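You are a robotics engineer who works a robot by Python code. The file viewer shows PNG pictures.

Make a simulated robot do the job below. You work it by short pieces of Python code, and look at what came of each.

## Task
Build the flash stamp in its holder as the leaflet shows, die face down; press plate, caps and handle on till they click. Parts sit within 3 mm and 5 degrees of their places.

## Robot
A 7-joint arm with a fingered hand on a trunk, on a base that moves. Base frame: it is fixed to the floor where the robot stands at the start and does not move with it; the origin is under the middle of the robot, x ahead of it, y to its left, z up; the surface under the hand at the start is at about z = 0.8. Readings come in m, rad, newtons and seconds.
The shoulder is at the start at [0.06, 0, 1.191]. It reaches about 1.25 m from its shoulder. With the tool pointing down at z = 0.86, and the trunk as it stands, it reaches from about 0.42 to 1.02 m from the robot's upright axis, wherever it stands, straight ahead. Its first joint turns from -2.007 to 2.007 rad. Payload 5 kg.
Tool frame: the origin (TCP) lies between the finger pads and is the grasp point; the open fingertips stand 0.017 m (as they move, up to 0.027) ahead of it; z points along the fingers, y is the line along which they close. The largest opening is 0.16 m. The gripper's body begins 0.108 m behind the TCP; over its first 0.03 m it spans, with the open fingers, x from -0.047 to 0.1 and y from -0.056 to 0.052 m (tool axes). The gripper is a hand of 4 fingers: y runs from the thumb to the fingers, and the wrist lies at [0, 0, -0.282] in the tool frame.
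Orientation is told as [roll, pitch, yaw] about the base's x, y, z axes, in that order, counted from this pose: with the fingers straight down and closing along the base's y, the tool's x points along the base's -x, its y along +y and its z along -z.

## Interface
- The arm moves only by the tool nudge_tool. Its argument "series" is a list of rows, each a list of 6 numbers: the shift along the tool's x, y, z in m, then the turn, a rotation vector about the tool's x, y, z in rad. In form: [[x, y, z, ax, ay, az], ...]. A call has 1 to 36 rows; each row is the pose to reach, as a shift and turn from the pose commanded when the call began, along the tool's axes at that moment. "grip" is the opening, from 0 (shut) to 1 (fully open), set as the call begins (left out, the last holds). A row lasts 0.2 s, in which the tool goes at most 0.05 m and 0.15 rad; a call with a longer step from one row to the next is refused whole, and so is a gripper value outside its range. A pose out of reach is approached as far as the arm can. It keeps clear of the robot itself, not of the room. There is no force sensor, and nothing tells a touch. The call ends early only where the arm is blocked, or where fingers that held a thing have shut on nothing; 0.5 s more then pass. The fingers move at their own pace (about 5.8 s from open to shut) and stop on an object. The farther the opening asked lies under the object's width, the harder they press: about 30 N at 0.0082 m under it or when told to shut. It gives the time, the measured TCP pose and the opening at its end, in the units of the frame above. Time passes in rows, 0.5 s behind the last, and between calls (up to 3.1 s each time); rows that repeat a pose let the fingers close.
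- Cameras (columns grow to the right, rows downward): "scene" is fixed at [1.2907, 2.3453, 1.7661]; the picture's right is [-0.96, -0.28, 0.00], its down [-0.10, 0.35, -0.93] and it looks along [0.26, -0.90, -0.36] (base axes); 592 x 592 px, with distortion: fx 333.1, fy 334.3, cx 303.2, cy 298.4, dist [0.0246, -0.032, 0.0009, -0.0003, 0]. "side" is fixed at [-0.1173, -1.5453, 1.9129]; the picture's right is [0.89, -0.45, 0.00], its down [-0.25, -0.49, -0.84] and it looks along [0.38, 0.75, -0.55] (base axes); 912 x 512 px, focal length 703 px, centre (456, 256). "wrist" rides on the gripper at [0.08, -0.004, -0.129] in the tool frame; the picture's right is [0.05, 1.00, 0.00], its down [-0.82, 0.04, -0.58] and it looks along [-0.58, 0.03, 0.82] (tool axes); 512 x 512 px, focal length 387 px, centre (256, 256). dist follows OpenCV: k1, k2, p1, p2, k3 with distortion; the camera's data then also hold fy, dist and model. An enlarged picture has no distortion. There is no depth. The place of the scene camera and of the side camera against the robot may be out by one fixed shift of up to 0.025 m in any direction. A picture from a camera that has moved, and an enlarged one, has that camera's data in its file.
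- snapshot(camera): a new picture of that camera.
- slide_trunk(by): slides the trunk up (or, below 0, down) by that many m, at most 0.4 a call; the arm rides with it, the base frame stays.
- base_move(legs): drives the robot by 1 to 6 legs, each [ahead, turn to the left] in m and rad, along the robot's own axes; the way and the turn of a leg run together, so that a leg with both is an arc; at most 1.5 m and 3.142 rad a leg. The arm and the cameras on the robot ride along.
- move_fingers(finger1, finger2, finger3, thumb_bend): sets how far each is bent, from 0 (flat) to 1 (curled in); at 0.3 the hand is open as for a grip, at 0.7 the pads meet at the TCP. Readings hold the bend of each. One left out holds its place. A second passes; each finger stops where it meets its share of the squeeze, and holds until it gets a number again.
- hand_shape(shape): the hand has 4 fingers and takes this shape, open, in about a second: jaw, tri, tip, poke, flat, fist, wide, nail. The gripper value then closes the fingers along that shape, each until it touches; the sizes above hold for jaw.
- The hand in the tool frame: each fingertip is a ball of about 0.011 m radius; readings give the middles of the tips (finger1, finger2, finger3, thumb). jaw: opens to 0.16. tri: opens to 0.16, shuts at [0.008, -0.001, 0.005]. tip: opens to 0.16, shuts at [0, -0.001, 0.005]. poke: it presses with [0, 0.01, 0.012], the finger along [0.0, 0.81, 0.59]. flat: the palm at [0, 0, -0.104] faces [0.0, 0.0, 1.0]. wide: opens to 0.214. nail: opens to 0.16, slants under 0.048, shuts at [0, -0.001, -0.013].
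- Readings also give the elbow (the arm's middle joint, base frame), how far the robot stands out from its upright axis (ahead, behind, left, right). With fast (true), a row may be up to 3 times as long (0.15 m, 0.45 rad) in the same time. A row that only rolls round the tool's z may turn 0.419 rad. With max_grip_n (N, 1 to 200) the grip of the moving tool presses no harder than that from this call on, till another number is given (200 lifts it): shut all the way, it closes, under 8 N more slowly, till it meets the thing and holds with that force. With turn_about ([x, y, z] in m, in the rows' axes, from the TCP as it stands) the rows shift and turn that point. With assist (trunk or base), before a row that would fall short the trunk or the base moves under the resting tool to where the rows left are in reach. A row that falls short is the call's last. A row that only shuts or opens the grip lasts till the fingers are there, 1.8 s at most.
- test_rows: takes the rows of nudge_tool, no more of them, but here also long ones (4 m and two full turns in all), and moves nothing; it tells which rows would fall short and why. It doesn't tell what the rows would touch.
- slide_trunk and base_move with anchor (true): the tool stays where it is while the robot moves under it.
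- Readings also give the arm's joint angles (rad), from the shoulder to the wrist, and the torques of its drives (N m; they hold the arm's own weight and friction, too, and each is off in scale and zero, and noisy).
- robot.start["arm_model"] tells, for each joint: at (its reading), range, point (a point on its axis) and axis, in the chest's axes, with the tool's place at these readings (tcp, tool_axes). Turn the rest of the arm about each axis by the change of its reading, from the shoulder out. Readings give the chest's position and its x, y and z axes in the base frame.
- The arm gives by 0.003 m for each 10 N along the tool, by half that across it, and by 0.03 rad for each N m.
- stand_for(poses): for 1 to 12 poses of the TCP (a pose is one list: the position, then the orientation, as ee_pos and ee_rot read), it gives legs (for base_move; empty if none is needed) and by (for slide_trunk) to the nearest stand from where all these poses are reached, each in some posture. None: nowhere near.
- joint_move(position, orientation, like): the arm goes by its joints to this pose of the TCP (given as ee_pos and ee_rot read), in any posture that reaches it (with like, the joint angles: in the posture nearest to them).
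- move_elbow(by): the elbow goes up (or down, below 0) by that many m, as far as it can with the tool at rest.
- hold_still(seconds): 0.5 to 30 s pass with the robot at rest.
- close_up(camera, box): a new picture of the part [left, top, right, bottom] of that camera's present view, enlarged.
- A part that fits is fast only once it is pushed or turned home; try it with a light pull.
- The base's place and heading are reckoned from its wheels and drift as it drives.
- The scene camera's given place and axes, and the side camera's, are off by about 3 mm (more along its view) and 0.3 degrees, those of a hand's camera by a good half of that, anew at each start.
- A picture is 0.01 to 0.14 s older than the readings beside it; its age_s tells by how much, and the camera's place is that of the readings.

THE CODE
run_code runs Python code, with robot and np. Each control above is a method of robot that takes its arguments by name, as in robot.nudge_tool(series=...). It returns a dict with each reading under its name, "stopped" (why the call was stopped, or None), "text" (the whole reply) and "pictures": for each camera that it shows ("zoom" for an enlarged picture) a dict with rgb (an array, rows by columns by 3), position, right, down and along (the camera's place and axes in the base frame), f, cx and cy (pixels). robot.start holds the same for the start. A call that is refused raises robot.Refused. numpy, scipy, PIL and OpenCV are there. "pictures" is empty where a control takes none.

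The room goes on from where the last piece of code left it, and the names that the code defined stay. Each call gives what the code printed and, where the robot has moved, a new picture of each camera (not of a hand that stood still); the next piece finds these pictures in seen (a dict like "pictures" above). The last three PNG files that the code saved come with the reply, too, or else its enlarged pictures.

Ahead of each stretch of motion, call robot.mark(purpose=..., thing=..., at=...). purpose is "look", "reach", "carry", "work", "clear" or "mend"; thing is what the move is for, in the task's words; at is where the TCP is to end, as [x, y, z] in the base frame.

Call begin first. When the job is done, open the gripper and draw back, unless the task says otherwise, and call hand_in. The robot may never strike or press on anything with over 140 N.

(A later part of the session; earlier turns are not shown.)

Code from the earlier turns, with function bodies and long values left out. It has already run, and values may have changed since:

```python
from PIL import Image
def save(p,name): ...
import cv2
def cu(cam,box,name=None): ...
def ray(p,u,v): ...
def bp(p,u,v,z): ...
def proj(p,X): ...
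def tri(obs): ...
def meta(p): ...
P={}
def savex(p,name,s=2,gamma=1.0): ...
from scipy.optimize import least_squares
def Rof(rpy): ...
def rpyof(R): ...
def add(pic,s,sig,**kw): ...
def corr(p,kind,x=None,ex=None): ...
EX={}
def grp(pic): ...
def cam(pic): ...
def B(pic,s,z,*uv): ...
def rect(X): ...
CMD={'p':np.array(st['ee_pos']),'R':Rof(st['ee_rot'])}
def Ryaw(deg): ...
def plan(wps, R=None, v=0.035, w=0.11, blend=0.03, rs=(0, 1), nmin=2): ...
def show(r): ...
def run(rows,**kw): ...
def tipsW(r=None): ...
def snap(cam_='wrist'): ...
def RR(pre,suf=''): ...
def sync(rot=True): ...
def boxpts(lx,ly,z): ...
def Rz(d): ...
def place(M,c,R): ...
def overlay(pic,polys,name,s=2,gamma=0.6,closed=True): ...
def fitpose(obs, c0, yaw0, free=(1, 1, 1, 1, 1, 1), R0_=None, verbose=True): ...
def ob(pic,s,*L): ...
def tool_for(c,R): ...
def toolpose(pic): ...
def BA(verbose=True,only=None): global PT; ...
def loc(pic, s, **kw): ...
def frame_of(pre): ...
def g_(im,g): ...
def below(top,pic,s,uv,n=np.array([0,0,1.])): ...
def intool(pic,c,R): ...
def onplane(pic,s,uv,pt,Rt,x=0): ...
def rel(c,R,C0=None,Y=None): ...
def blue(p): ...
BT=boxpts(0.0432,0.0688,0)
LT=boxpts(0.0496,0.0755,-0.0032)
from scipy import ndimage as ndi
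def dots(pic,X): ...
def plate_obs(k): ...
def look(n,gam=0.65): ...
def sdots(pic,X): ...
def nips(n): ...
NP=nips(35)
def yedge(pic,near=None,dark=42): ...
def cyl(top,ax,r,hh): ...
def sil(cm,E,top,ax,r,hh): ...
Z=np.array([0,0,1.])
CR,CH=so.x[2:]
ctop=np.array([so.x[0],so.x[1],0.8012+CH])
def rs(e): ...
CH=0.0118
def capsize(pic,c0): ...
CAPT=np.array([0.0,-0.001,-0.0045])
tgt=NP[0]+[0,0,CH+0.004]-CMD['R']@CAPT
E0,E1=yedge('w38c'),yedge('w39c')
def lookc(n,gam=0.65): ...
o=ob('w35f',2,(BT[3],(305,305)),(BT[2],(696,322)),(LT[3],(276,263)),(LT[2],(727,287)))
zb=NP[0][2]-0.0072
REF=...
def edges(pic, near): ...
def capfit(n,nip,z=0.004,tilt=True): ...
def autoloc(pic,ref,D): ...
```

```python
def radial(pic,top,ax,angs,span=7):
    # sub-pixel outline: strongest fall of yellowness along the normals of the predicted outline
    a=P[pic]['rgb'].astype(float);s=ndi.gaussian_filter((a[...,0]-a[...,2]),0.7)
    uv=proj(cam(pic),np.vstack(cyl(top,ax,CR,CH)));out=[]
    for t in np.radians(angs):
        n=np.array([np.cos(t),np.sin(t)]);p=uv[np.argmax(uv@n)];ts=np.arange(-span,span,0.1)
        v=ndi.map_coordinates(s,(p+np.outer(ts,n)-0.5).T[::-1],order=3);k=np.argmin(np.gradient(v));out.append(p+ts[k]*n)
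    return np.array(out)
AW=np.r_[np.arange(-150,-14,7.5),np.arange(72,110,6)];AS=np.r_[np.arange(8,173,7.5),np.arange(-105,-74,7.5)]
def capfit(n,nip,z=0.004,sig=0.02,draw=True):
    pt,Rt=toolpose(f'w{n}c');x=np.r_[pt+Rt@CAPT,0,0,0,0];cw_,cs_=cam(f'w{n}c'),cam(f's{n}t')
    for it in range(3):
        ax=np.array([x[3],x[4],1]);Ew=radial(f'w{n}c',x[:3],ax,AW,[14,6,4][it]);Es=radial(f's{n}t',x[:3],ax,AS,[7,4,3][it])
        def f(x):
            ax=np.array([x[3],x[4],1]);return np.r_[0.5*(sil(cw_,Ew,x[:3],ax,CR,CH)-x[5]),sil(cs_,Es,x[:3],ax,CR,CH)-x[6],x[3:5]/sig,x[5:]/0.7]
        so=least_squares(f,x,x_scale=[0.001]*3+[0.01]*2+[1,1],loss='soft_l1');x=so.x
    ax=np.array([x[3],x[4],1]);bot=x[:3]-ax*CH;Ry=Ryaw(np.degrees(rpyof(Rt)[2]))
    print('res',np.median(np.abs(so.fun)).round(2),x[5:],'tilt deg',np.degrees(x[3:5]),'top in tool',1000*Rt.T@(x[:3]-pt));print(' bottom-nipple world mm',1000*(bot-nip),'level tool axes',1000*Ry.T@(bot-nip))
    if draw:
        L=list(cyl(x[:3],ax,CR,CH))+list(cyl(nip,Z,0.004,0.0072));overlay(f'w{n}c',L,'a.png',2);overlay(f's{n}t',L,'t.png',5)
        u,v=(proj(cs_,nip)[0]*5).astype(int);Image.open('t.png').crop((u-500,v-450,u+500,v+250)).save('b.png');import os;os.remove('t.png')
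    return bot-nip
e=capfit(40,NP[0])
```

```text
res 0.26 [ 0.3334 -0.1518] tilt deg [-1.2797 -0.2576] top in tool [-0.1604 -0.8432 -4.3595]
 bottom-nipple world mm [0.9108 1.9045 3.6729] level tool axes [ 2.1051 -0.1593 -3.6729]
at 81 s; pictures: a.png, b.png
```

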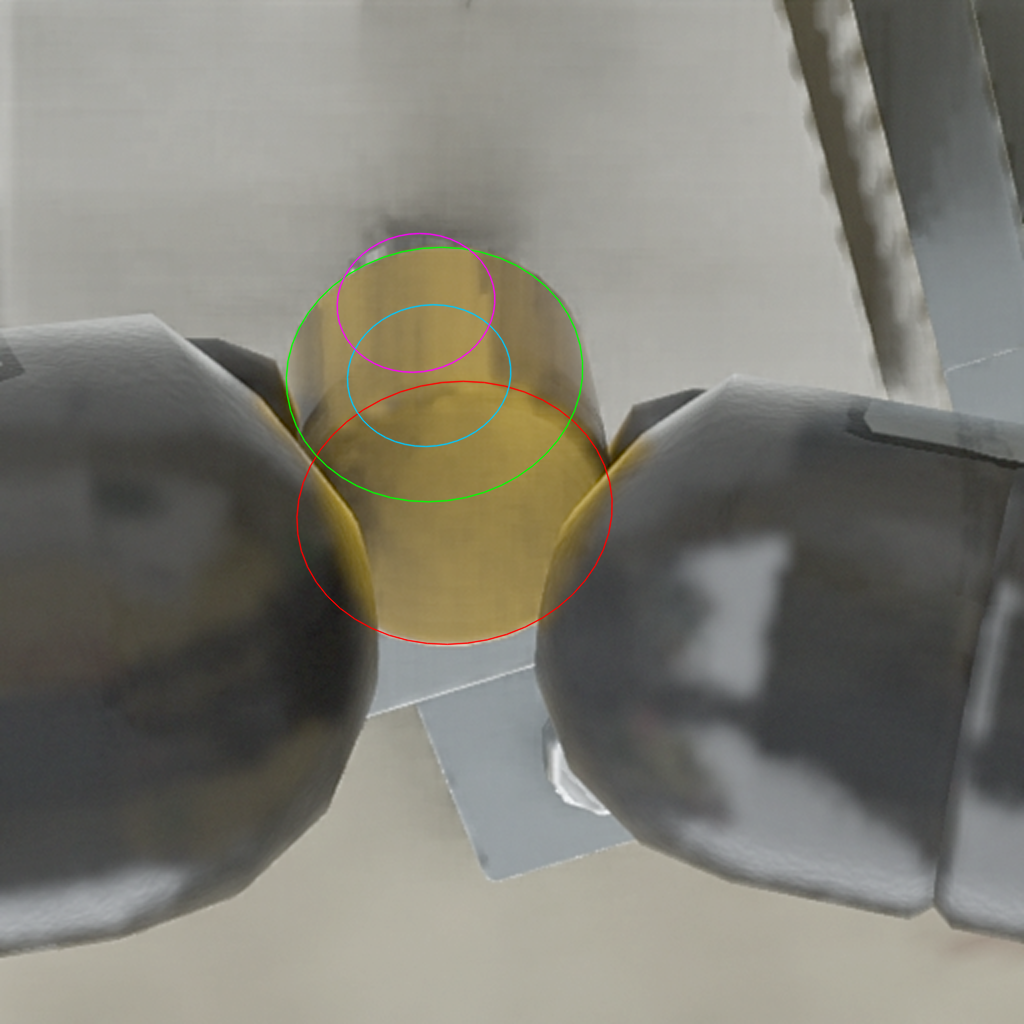

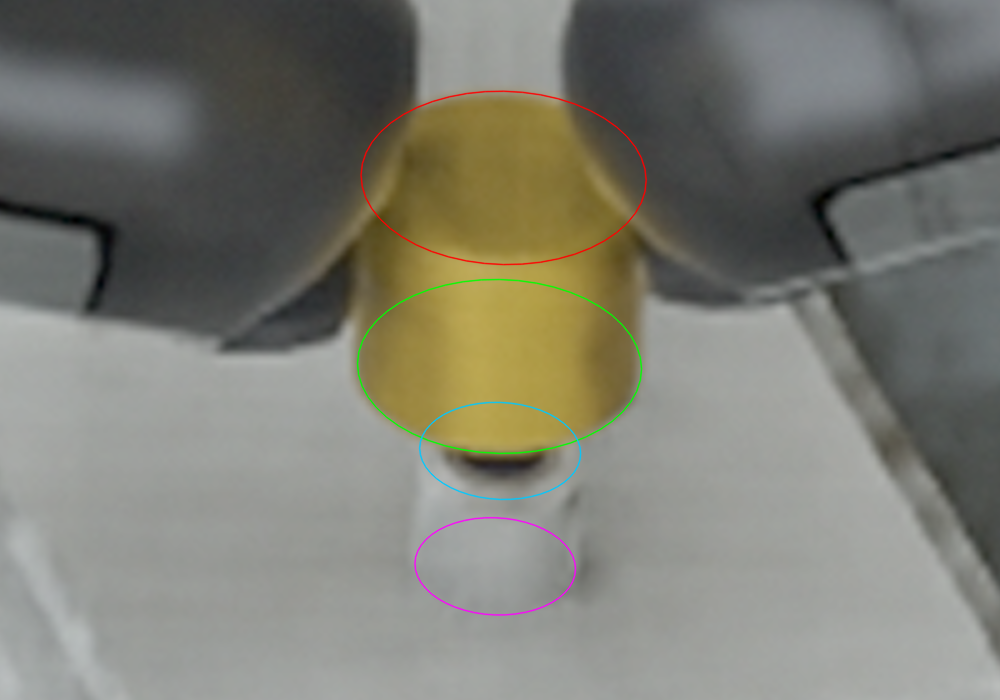

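```python
def wmove(*ds,**kw):
    return run([np.r_[CMD['R'].T@np.array(d),0,0,0] for d in ds],**kw)
CMD['p']=toolpose('w40c')[0]
robot.mark(purpose='carry',thing='cap',at=(NP[0]+[0,0,CH-0.0072]-CMD['R']@CAPT).tolist())
r=wmove([-0.0007,-0.0015,-0.0015],[-0.0007,-0.0015,-0.0029])
lookc(41);autoloc('w41f','w40f',REF);e=capfit(41,NP[0])
```

```text
stopped None t 81.5 pos [0.6047, -0.3312, 0.856] rot [   6.0161    0.1146 -119.9774] open 0.0057
 cmd [ 0.6057 -0.3298  0.8569] [   6.    0. -120.] err mm [-0.9656 -1.373  -0.8926]
 tips [[0.0293, 0.0973, 0.0042], [0.0, 0.0127, -0.0117], [-0.0297, 0.0943, 0.0038], [0.0008, -0.0166, -0.013]] bend [0.25, 0.73, 0.27, 0.59]
 q [0.536, 0.737, -0.014, 1.953, 0.037, 0.346, -0.056] tau [-0.23, -37.78, 1.61, -7.32, 0.1, -0.12, 0.03] elbow [0.3783, -0.1867, 1.5287] chest [-0.0005, -0.0001, 1.1902]
w41f ex [ 0.0005 -0.0011 -0.      0.002  -0.0001 -0.0015] res [ 1.3  0.  -1.7 -1.7  0.1  1.2  0.3  0.5  1.   1.1 -1.4 -0.7  0.1  1.1
  0.1 -0.2  0.4 -2. ]
 tool [ 0.6057 -0.3299  0.8567] [   6.0816    0.1078 -119.9756]
res 0.15 [ 0.2932 -0.0873] tilt deg [-0.1891 -0.0191] top in tool [ 0.0623 -0.5266 -4.5438]
 bottom-nipple world mm [0.3892 0.3241 0.8028] level tool axes [ 0.4752  0.1752 -0.8028]
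at 82 s; pictures: scene, wrist, side, c.png, a.png, b.png
```

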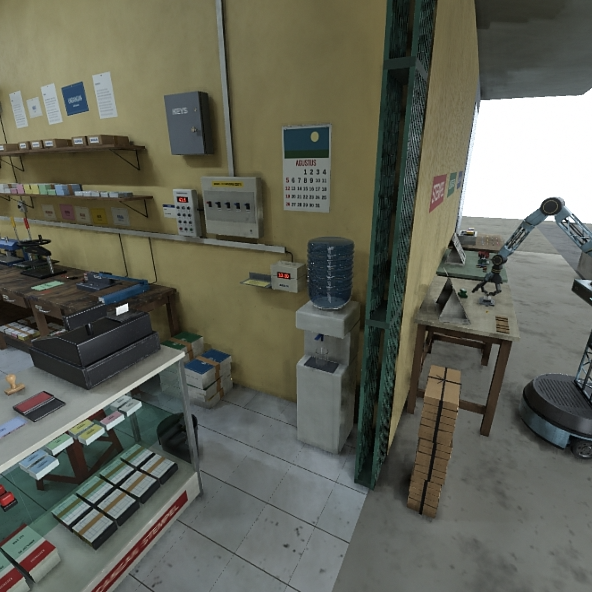

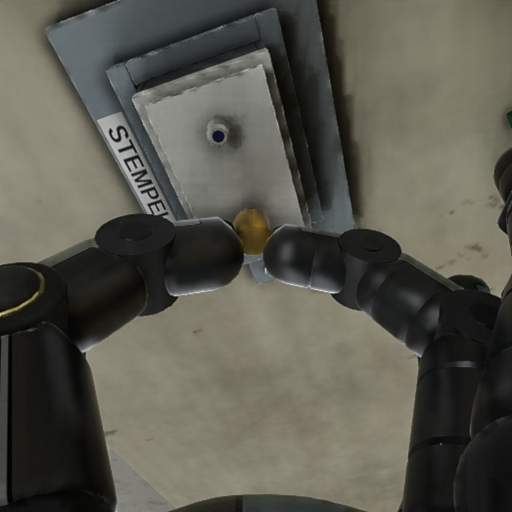

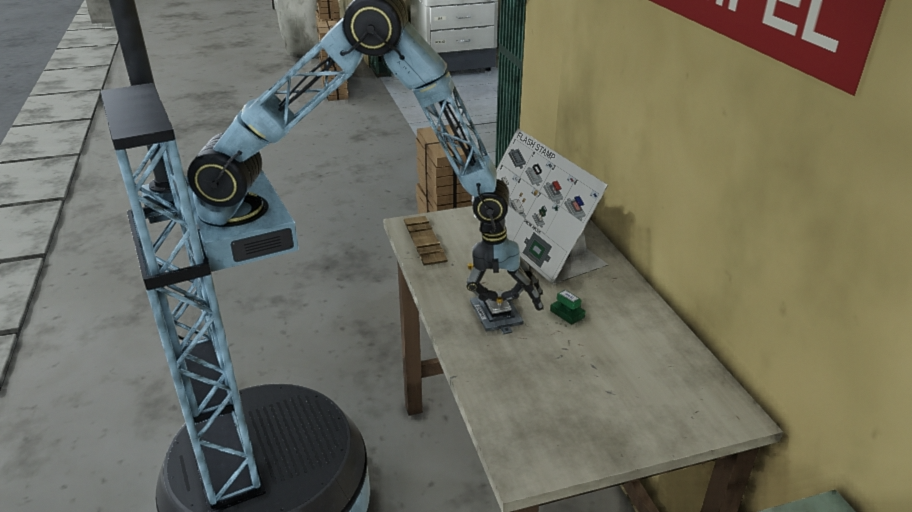

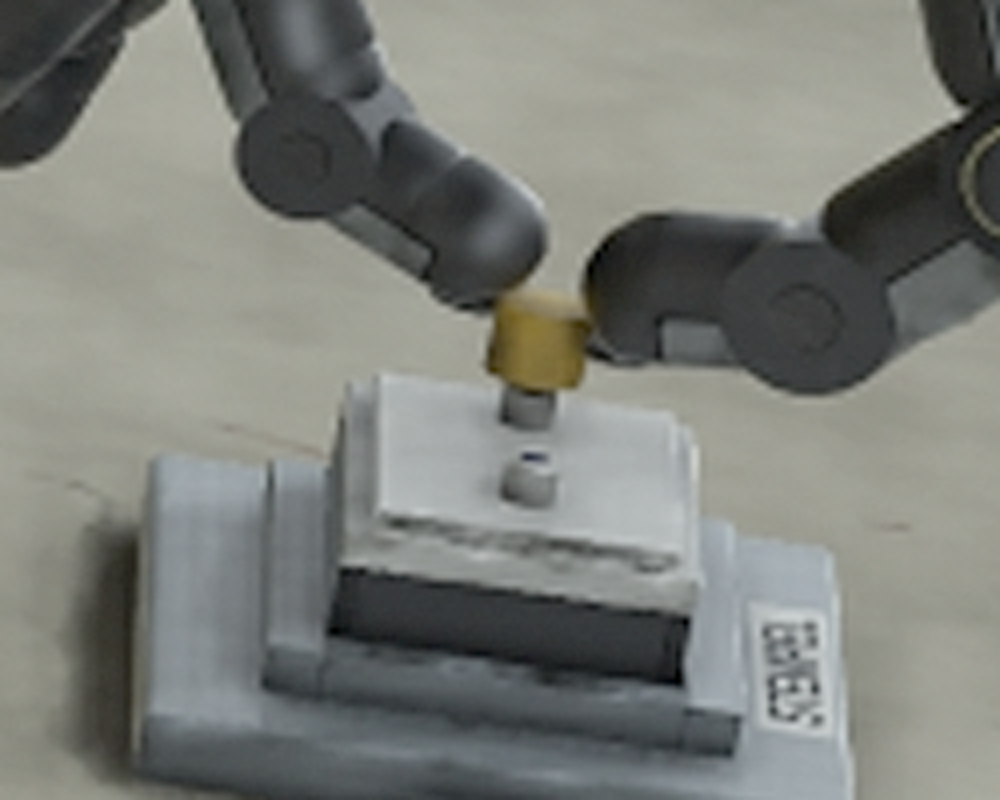

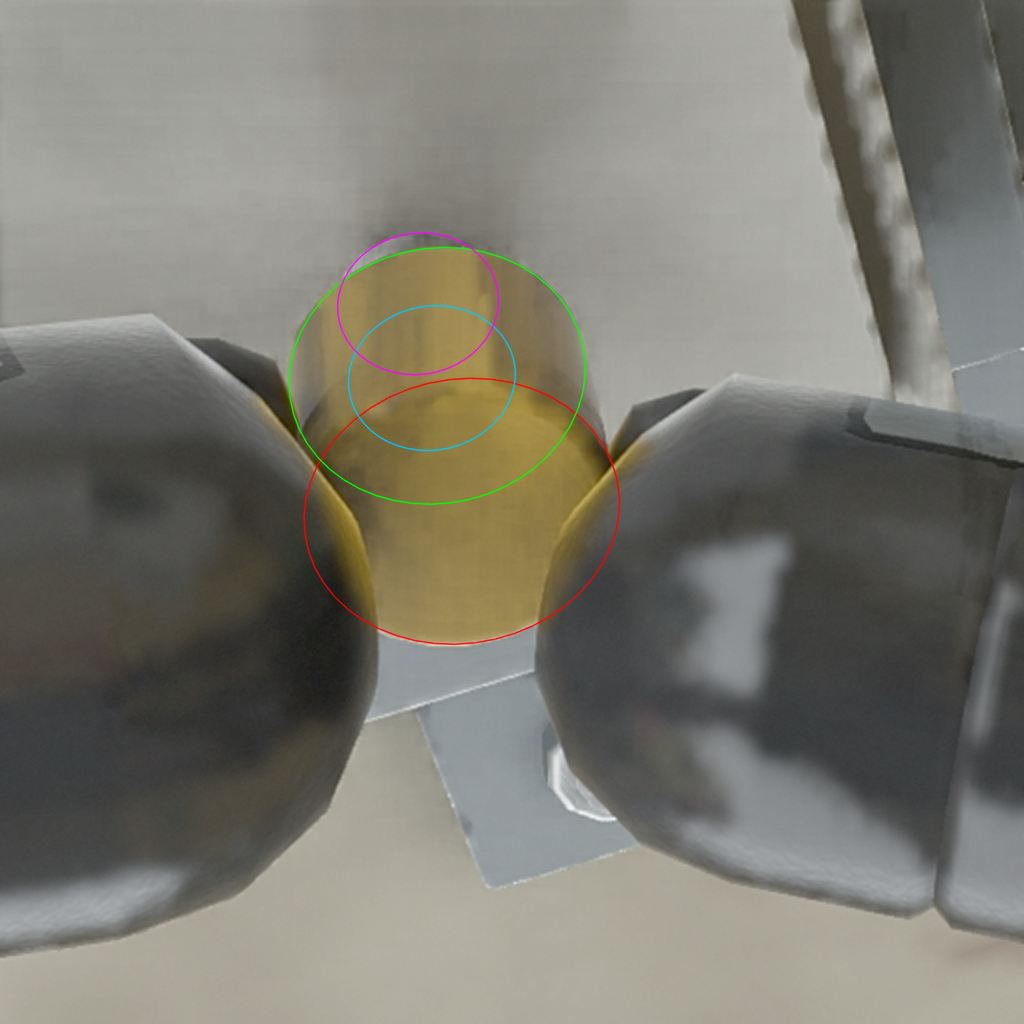

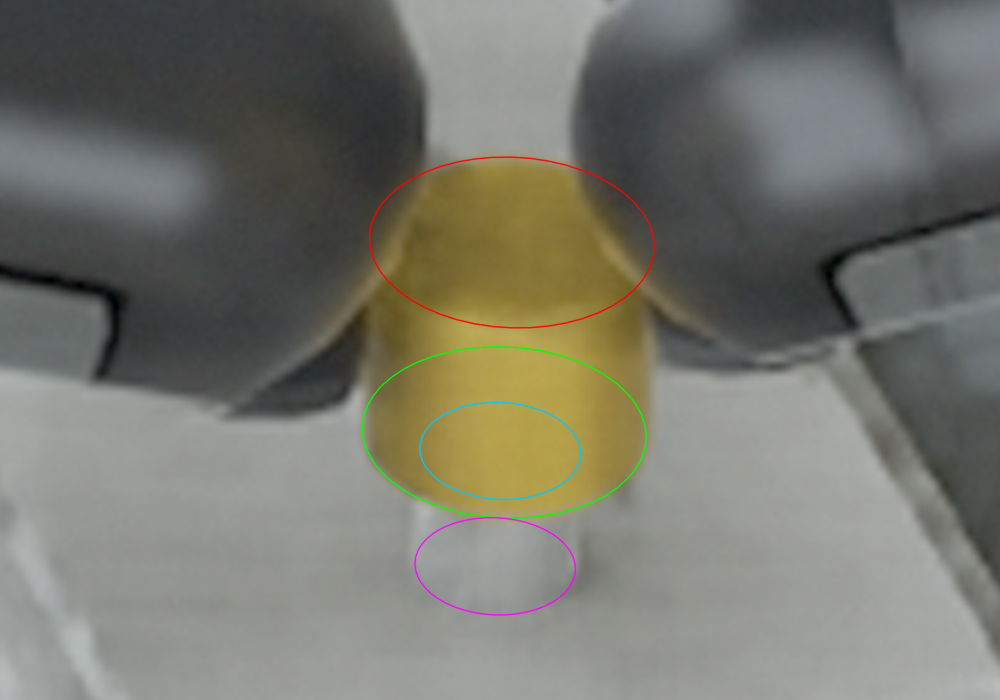

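```python
r=wmove(*[[-0.0004,-0.0003,-z] for z in (0.0005,0.002,0.0035,0.005)])
lookc(42);autoloc('w42f','w40f',REF);e=capfit(42,NP[0])
```

```text
stopped None t 82.7 pos [0.6047, -0.3314, 0.8505] rot [   6.0161    0.1146 -120.092 ] open 0.0057
 cmd [ 0.6053 -0.3301  0.8519] [   6.    0. -120.] err mm [-0.5656 -1.273  -1.3926]
 tips [[0.0293, 0.0973, 0.0042], [0.0, 0.0127, -0.0117], [-0.0297, 0.0943, 0.0038], [0.0008, -0.0166, -0.013]] bend [0.25, 0.73, 0.27, 0.59]
 q [0.538, 0.747, -0.012, 1.951, 0.037, 0.337, -0.058] tau [0.02, -38.41, 2.52, -6.95, 0.04, 0.03, 0.04] elbow [0.3781, -0.1911, 1.5266] chest [-0.0004, -0.0002, 1.1902]
w42f ex [ 0.0004 -0.0011  0.     -0.0012  0.0022 -0.006 ] res [ 2.4 -1.7 -1.6  1.9 -1.  -1.7  1.7  0.8  0.5 -0.3 -0.1 -0.6  2.   0.6
 -0.5 -0.8 -4.4  2.7]
 tool [ 0.6049 -0.3304  0.8509] [   6.03     -0.0231 -120.3385]
res 0.34 [ 0.5341 -0.033 ] tilt deg [ 0.3007 -0.1033] top in tool [-0.3185 -0.3529 -3.8523]
 bottom-nipple world mm [-0.5327 -0.6299 -5.6695] level tool axes [-0.8127 -0.1416  5.6695]
at 83 s; pictures: scene, wrist, side, c.png, a.png, b.png
```

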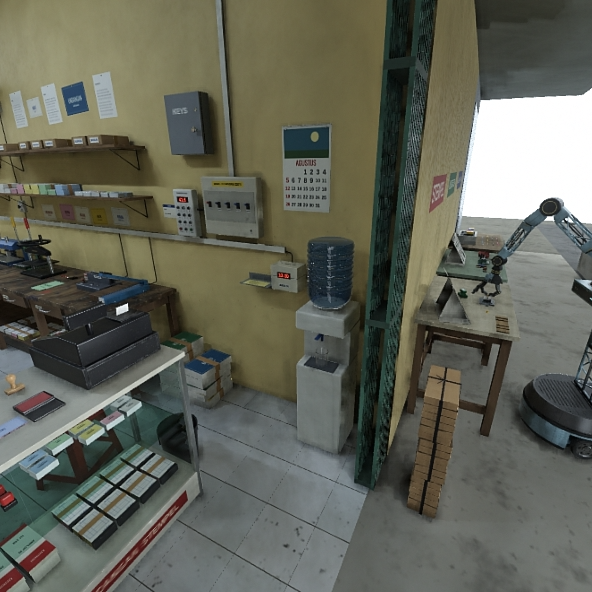

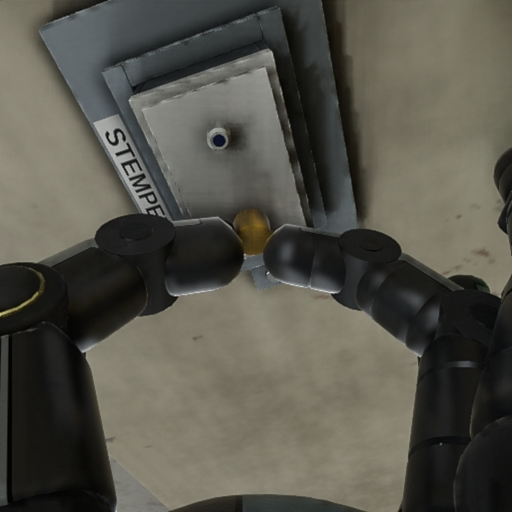

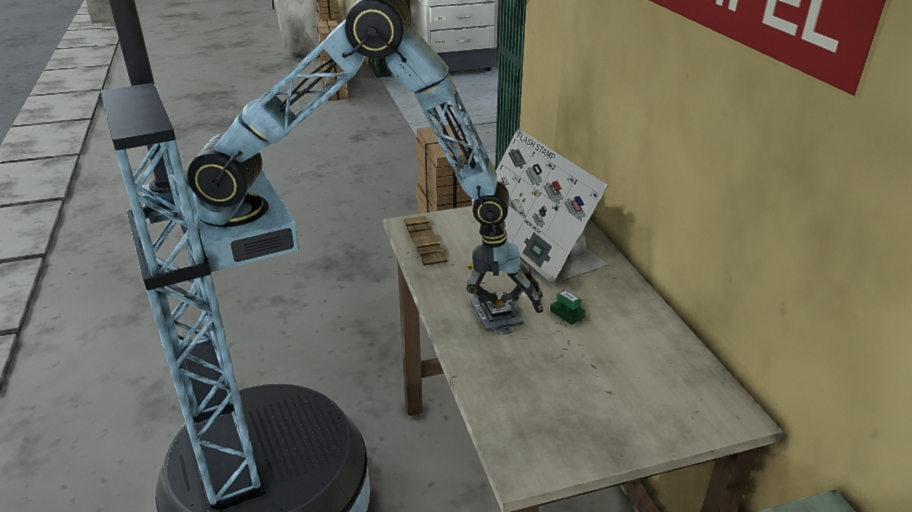

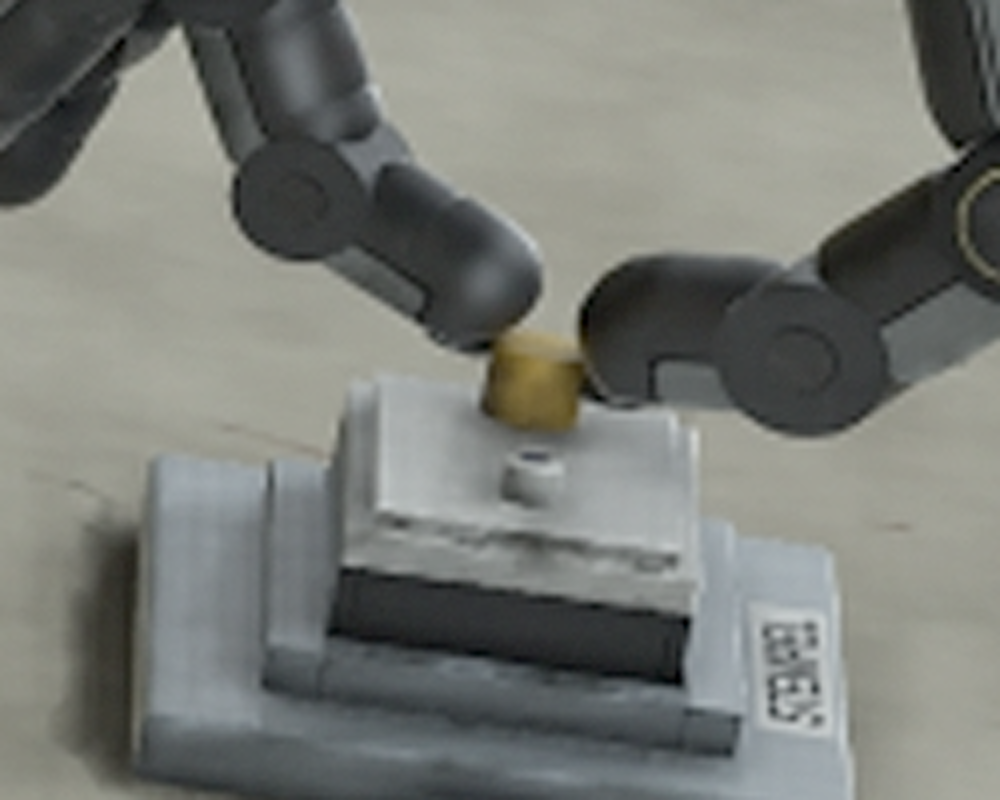

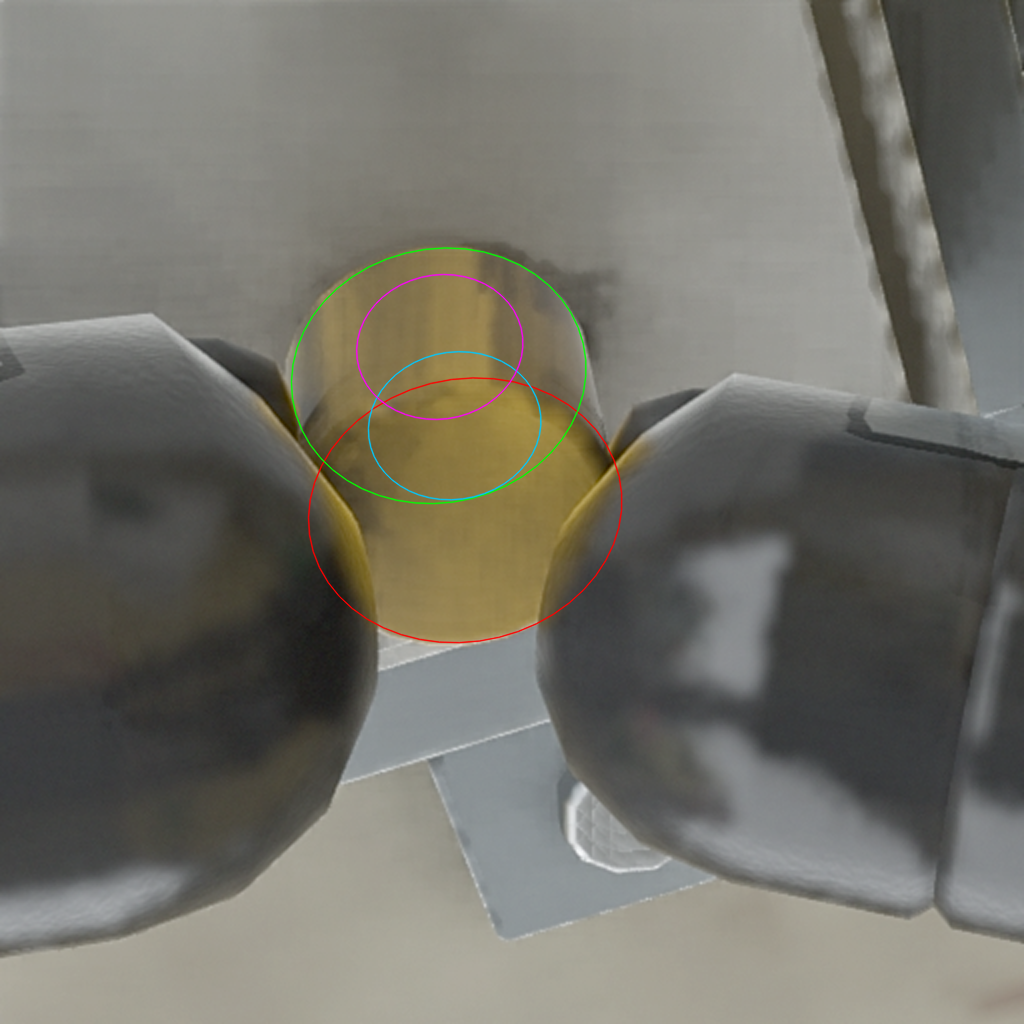

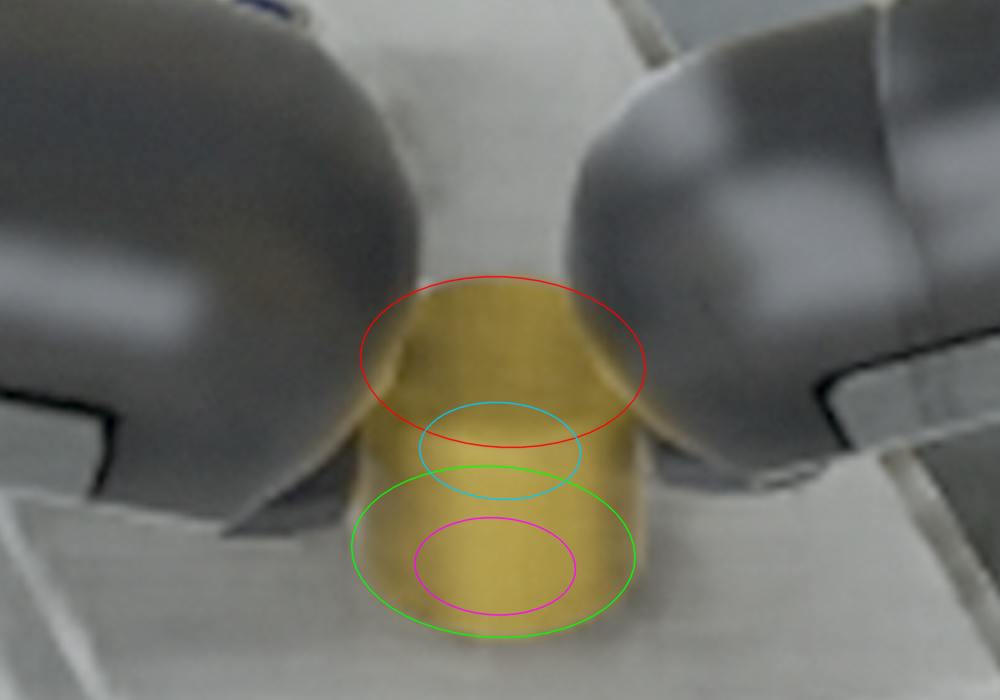

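```python
robot.mark(purpose='work',thing='cap',at=(NP[0]+[0,0,CH-0.0072]-CMD['R']@CAPT).tolist())
r=wmove(*[[0.0002,0.0003,-z] for z in (0.0015,0.0035,0.0055,0.0075,0.0095)],max_grip_n=12)
lookc(43);autoloc('w43f','w40f',REF);e=capfit(43,NP[0])
```

```text
stopped None t 83.9 pos [0.6038, -0.3304, 0.848] rot [   6.3025    0.0573 -119.9201] open 0.0064
 cmd [ 0.6055 -0.3298  0.8424] [   6.    0. -120.] err mm [-1.6656 -0.573   5.6074]
 tips [[0.0303, 0.0958, 0.0052], [0.0002, 0.0137, -0.0117], [-0.0297, 0.0943, 0.0038], [-0.0004, -0.0159, -0.0134]] bend [0.26, 0.73, 0.27, 0.59]
 q [0.538, 0.754, -0.012, 1.95, 0.037, 0.33, -0.058] tau [0.28, -28.65, 1.93, -3.84, 0.03, -0.22, -0.05] elbow [0.3804, -0.1923, 1.5283] chest [0.0007, -0.0003, 1.1913]
w43f ex [ 0.0009  0.0005 -0.0004  0.0004  0.0072 -0.0171] res [  3.5  -1.5   1.3   2.1   0.3  -2.5   1.7   2.    1.3  -2.4   1.    1.
   0.4  -1.   -0.3  -3.5 -13.3   8.5]
 tool [ 0.6039 -0.33    0.8478] [   5.9007   -0.14   -120.9323]
res 1.1 [ 0.052  -0.0864] tilt deg [ 1.4827 -0.1156] top in tool [ 0.2489  0.6508 -5.3227]
 bottom-nipple world mm [-0.6673 -0.1365 -7.2541] level tool axes [-0.4601 -0.5022  7.2541]
at 84 s; pictures: scene, wrist, side, c.png, a.png, b.png
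```

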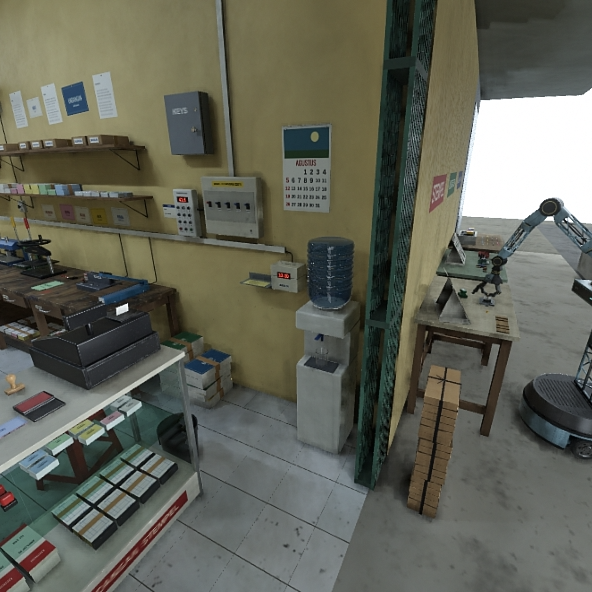

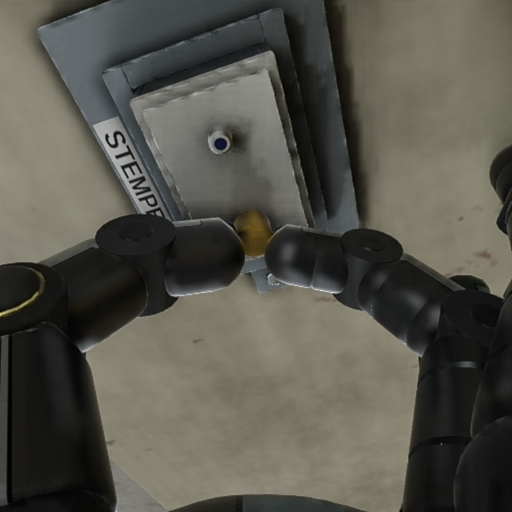

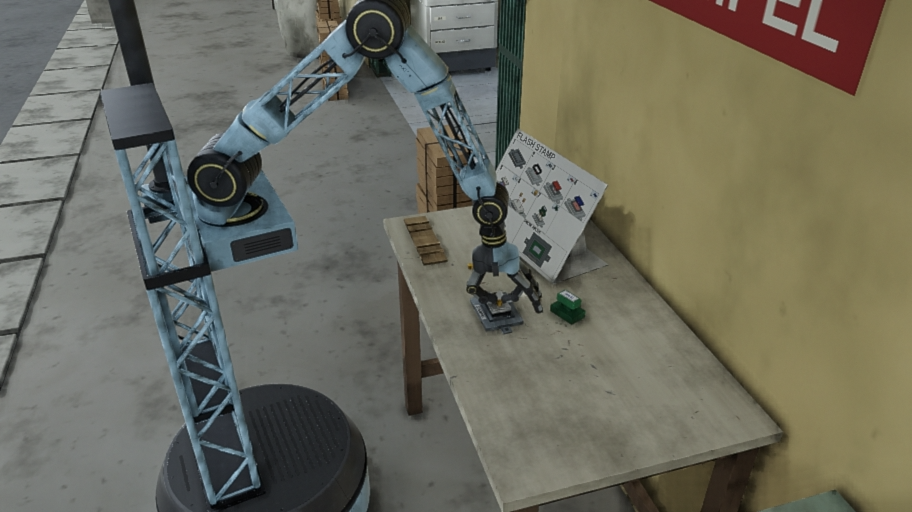

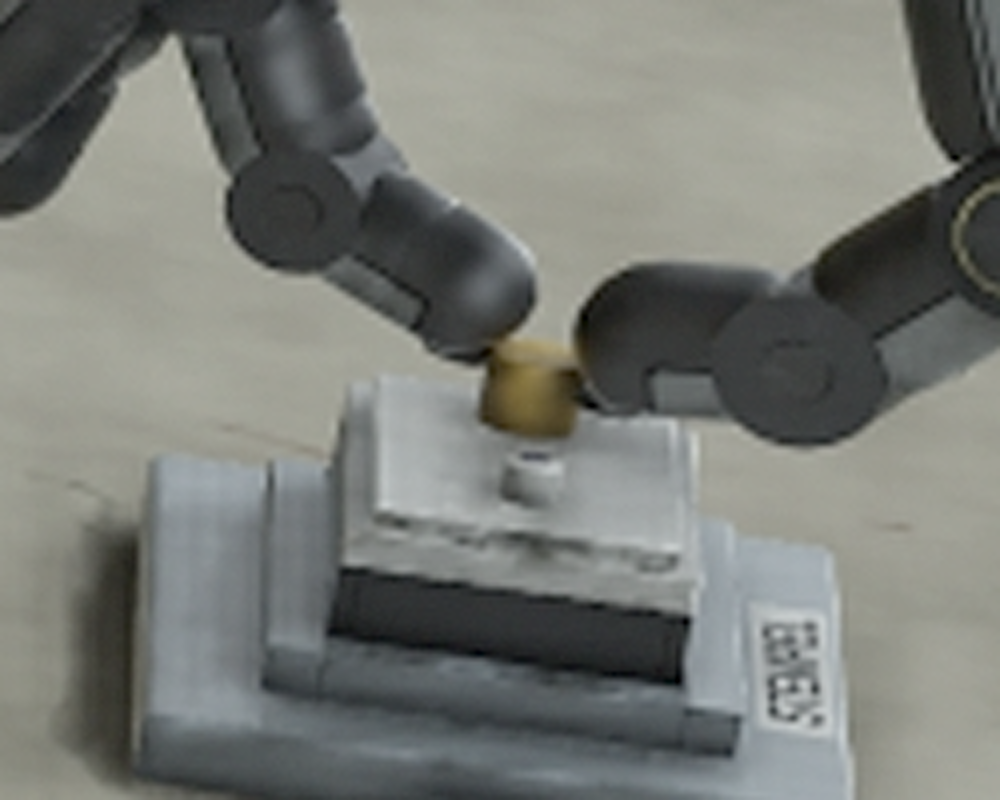

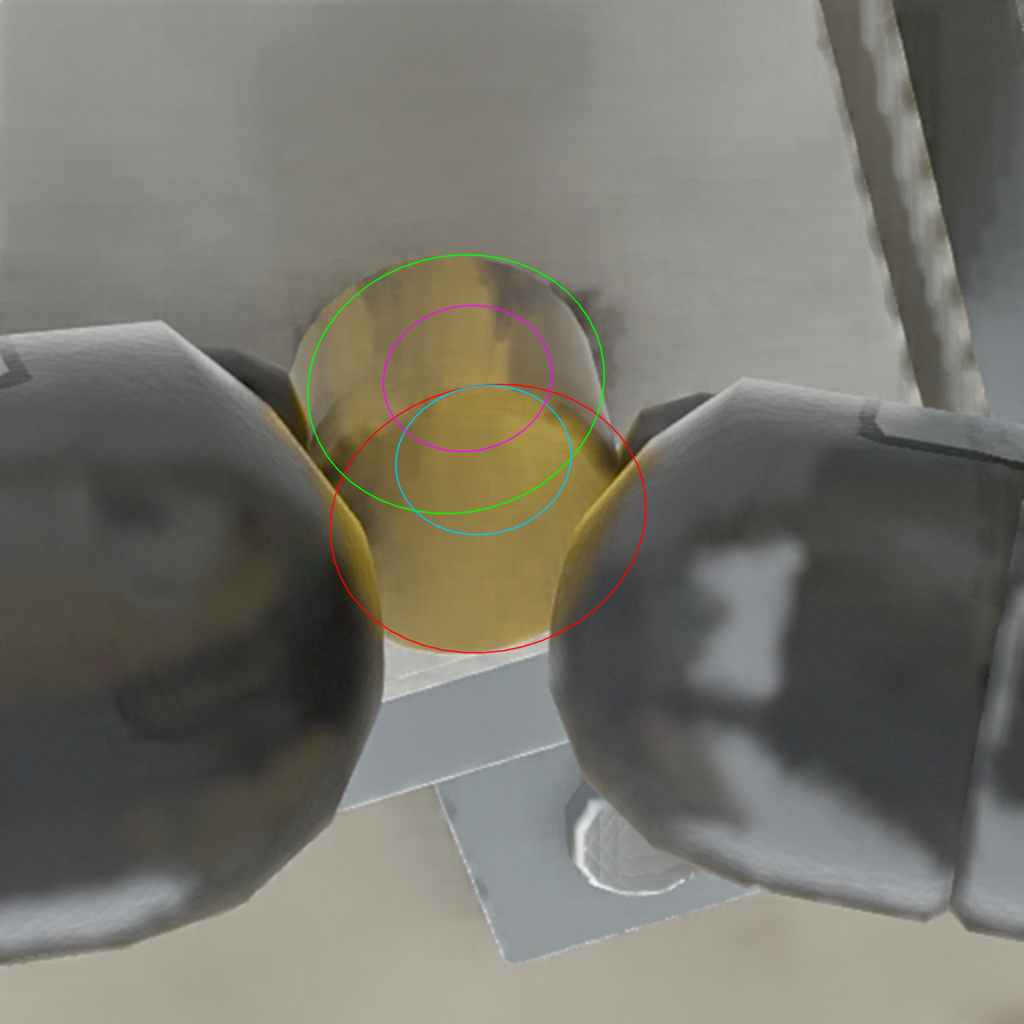

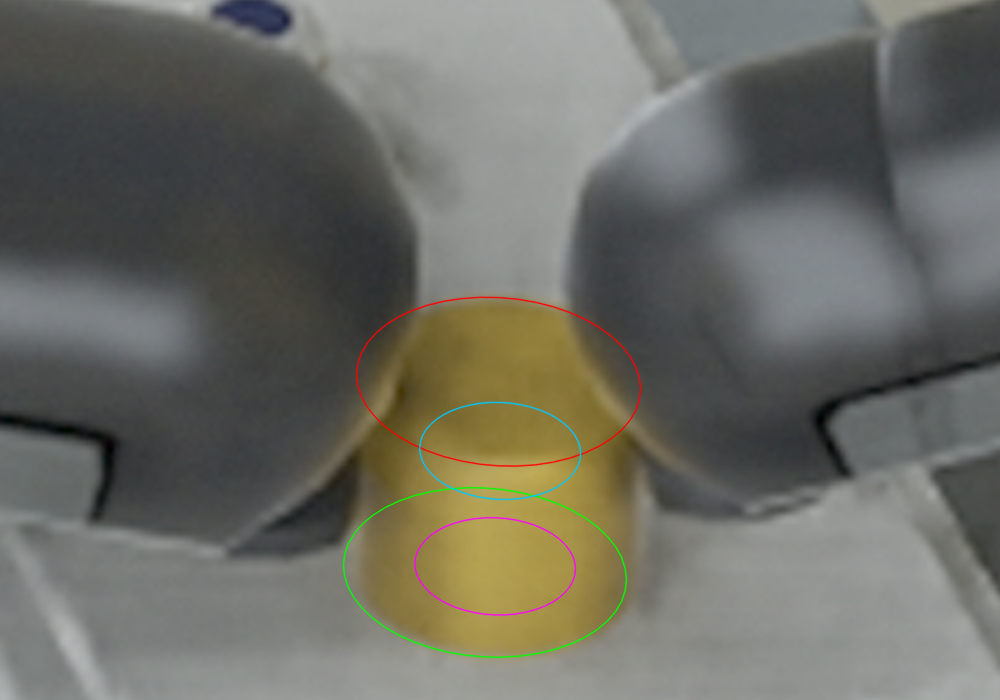

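```python
P['s43n']=cu('side',[480,300,520,322])
robot.mark(purpose='work',thing='cap',at=(CMD['p']+[0,0,0.0088]).tolist())
r=wmove(*[[0,0,z] for z in (0.0035,0.0068,0.0088)])
P['s44n']=cu('side',[480,300,520,322])
lookc(44)
savex(np.vstack([P['s43n']['rgb'],P['s44n']['rgb']]),'b.png',1.2,0.6)
```

```text
stopped None t 84.8 pos [0.605, -0.3308, 0.8484] rot [   6.1306    0.1146 -119.9774] open 0.004
 cmd [ 0.6055 -0.3298  0.8512] [   6.    0. -120.] err mm [-0.4656 -0.973  -2.7926]
 tips [[0.0303, 0.0958, 0.0052], [-0.0006, 0.0127, -0.0109], [-0.0297, 0.0943, 0.0038], [-0.0002, -0.0161, -0.0133]] bend [0.26, 0.73, 0.27, 0.59]
 q [0.536, 0.749, -0.012, 1.951, 0.037, 0.335, -0.058] tau [-1.02, -38.05, 1.51, -7.49, 0.08, -0.09, -0.06] elbow [0.3801, -0.1914, 1.5254] chest [0.0011, -0.0009, 1.1905]
at 85 s; pictures: scene, wrist, side, a.png, c.png, b.png
```

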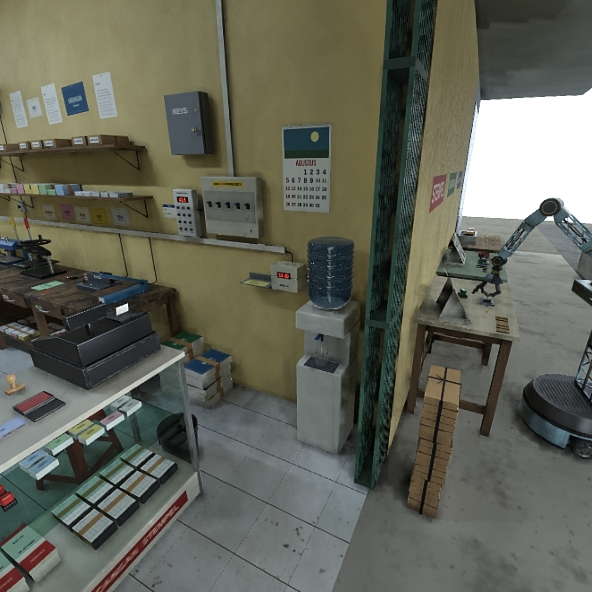

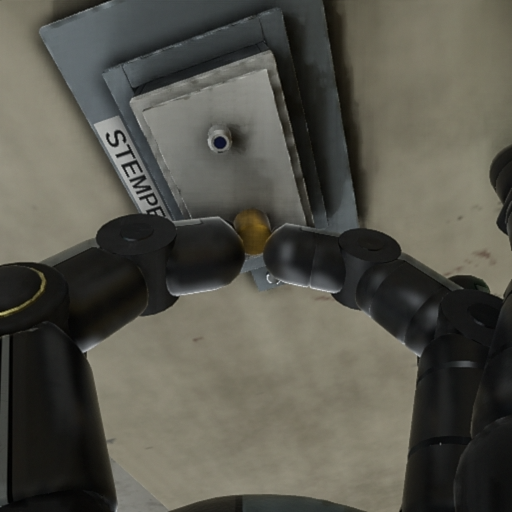

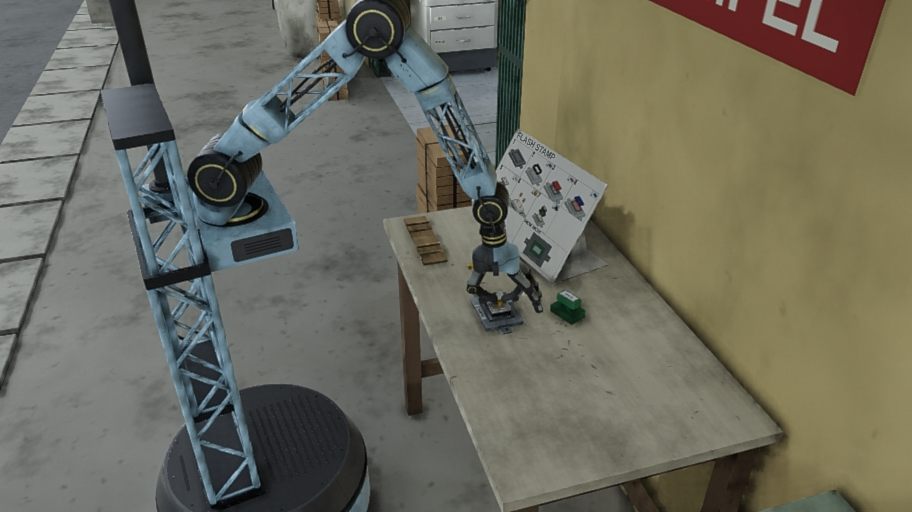

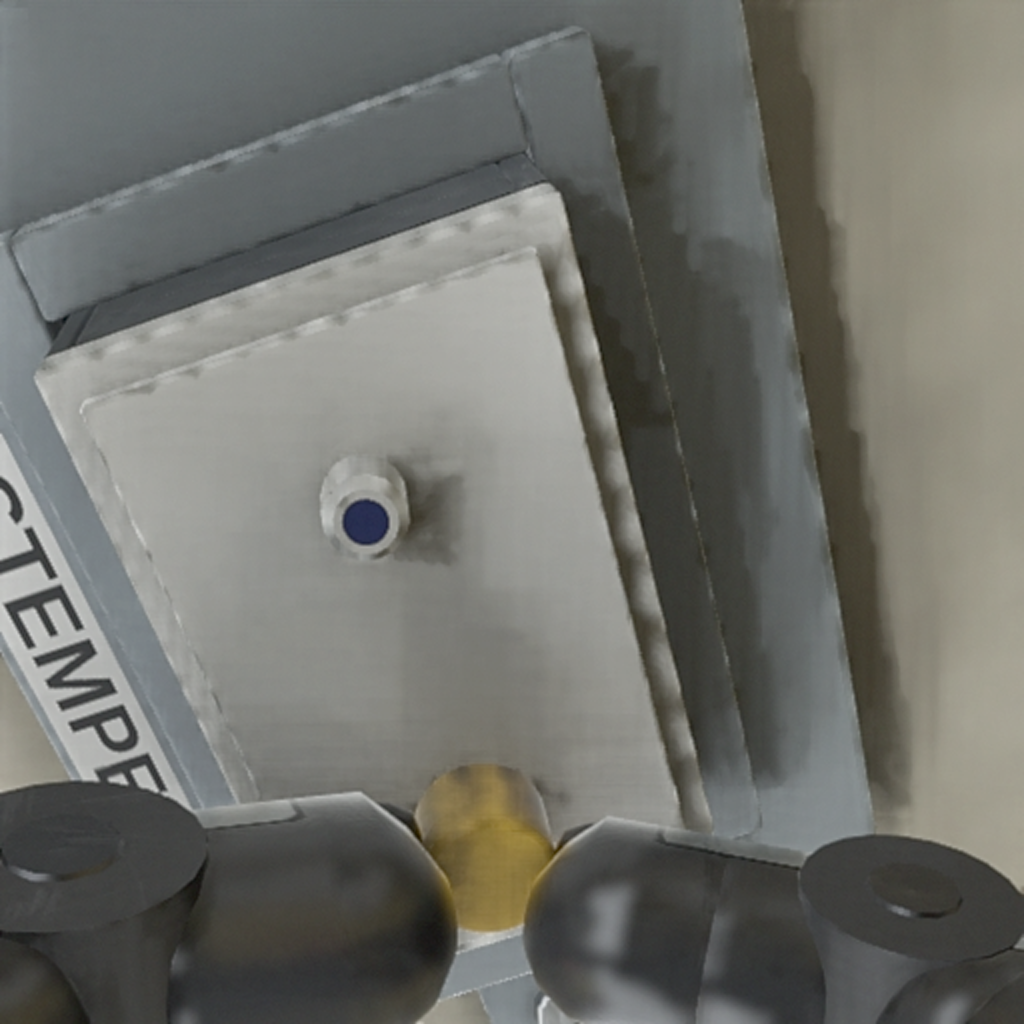

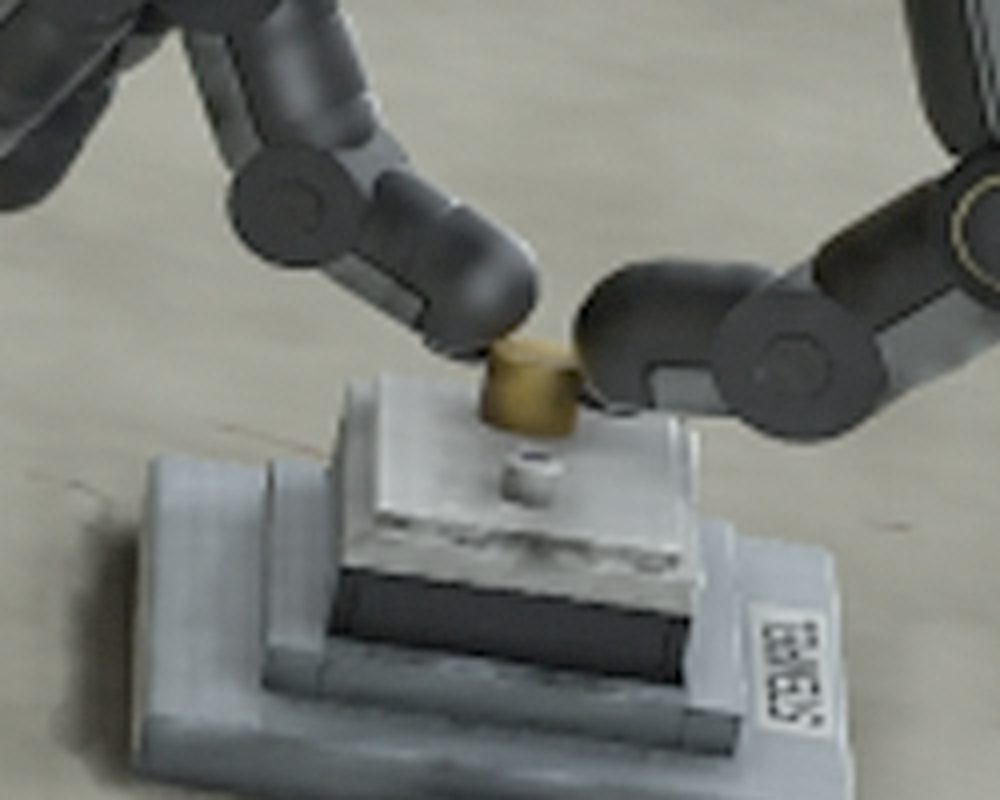

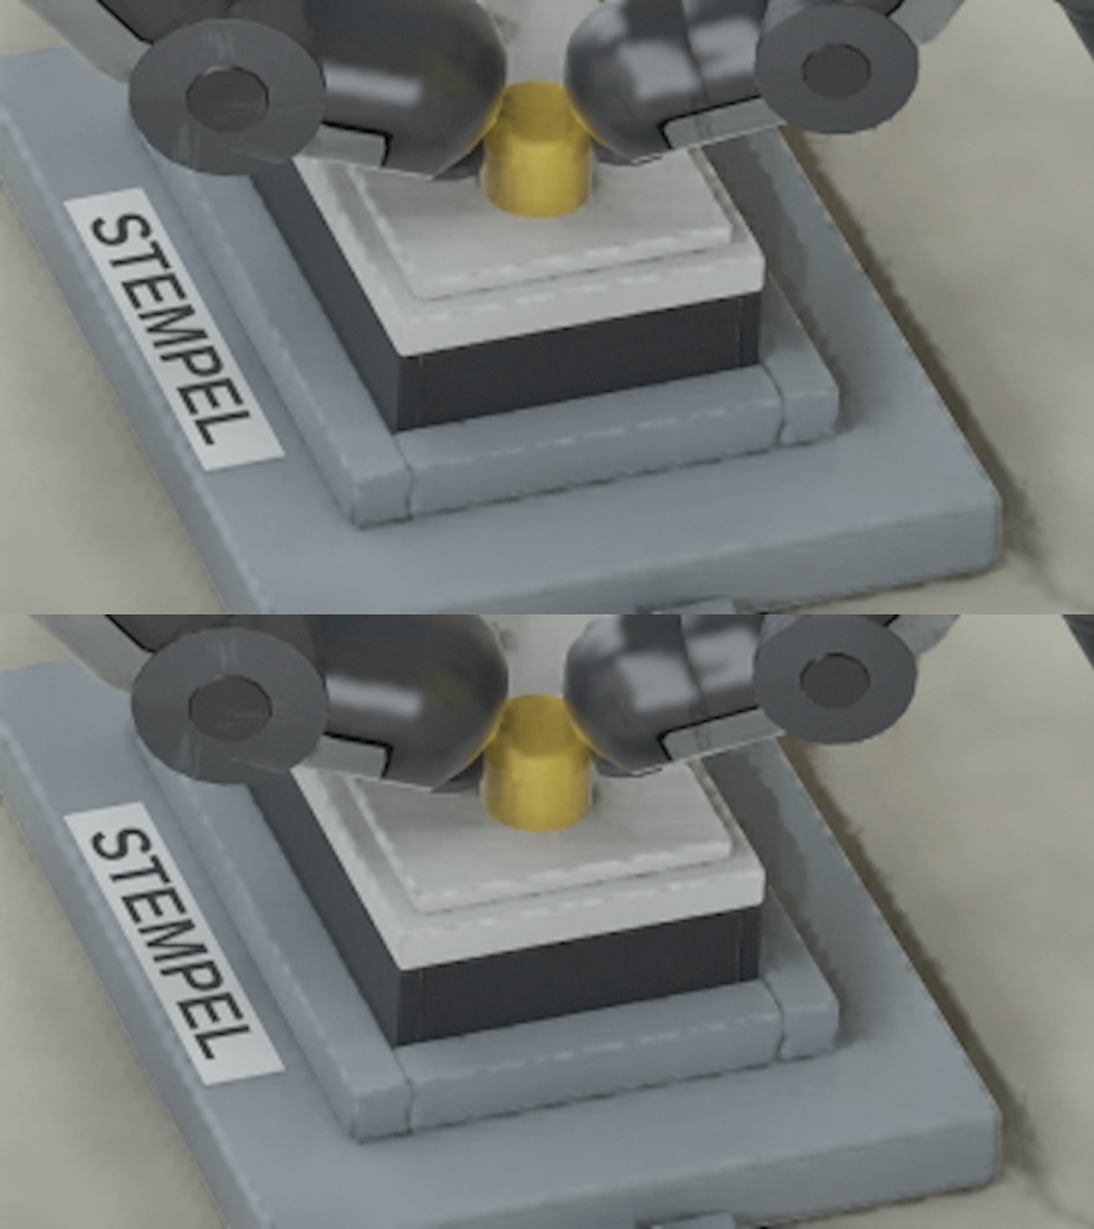

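```python
robot.mark(purpose='work',thing='cap',at=(CMD['p']+[0,0,0.0025]).tolist())
r=wmove(*[[0,0,z] for z in (0.0013,0.0025)]);print(r['robot x, y, heading'])
P['s45n']=cu('side',[480,300,520,322])
lookc(45)
savex(np.vstack([P['s43n']['rgb'],P['s45n']['rgb']]),'b.png',1.2,0.6)
```

```text
stopped None t 85.5 pos [0.6035, -0.3318, 0.8513] rot [   6.1306    0.1146 -119.9774] open 0.0036
 cmd [ 0.6055 -0.3298  0.8537] [   6.    0. -120.] err mm [-1.9656 -1.973  -2.3926]
 tips [[0.0303, 0.0958, 0.0052], [-0.0006, 0.0127, -0.0109], [-0.0297, 0.0943, 0.0038], [-0.0002, -0.0161, -0.0133]] bend [0.26, 0.73, 0.27, 0.6]
 q [0.538, 0.744, -0.012, 1.955, 0.037, 0.339, -0.059] tau [0.09, -38.08, 1.89, -7.5, 0.28, -0.01, -0.15] elbow [0.3798, -0.1896, 1.531] chest [0.0009, -0.0009, 1.1907]
[0.0009, -0.0021, 0.002]
at 85 s; pictures: scene, wrist, side, a.png, c.png, b.png
```

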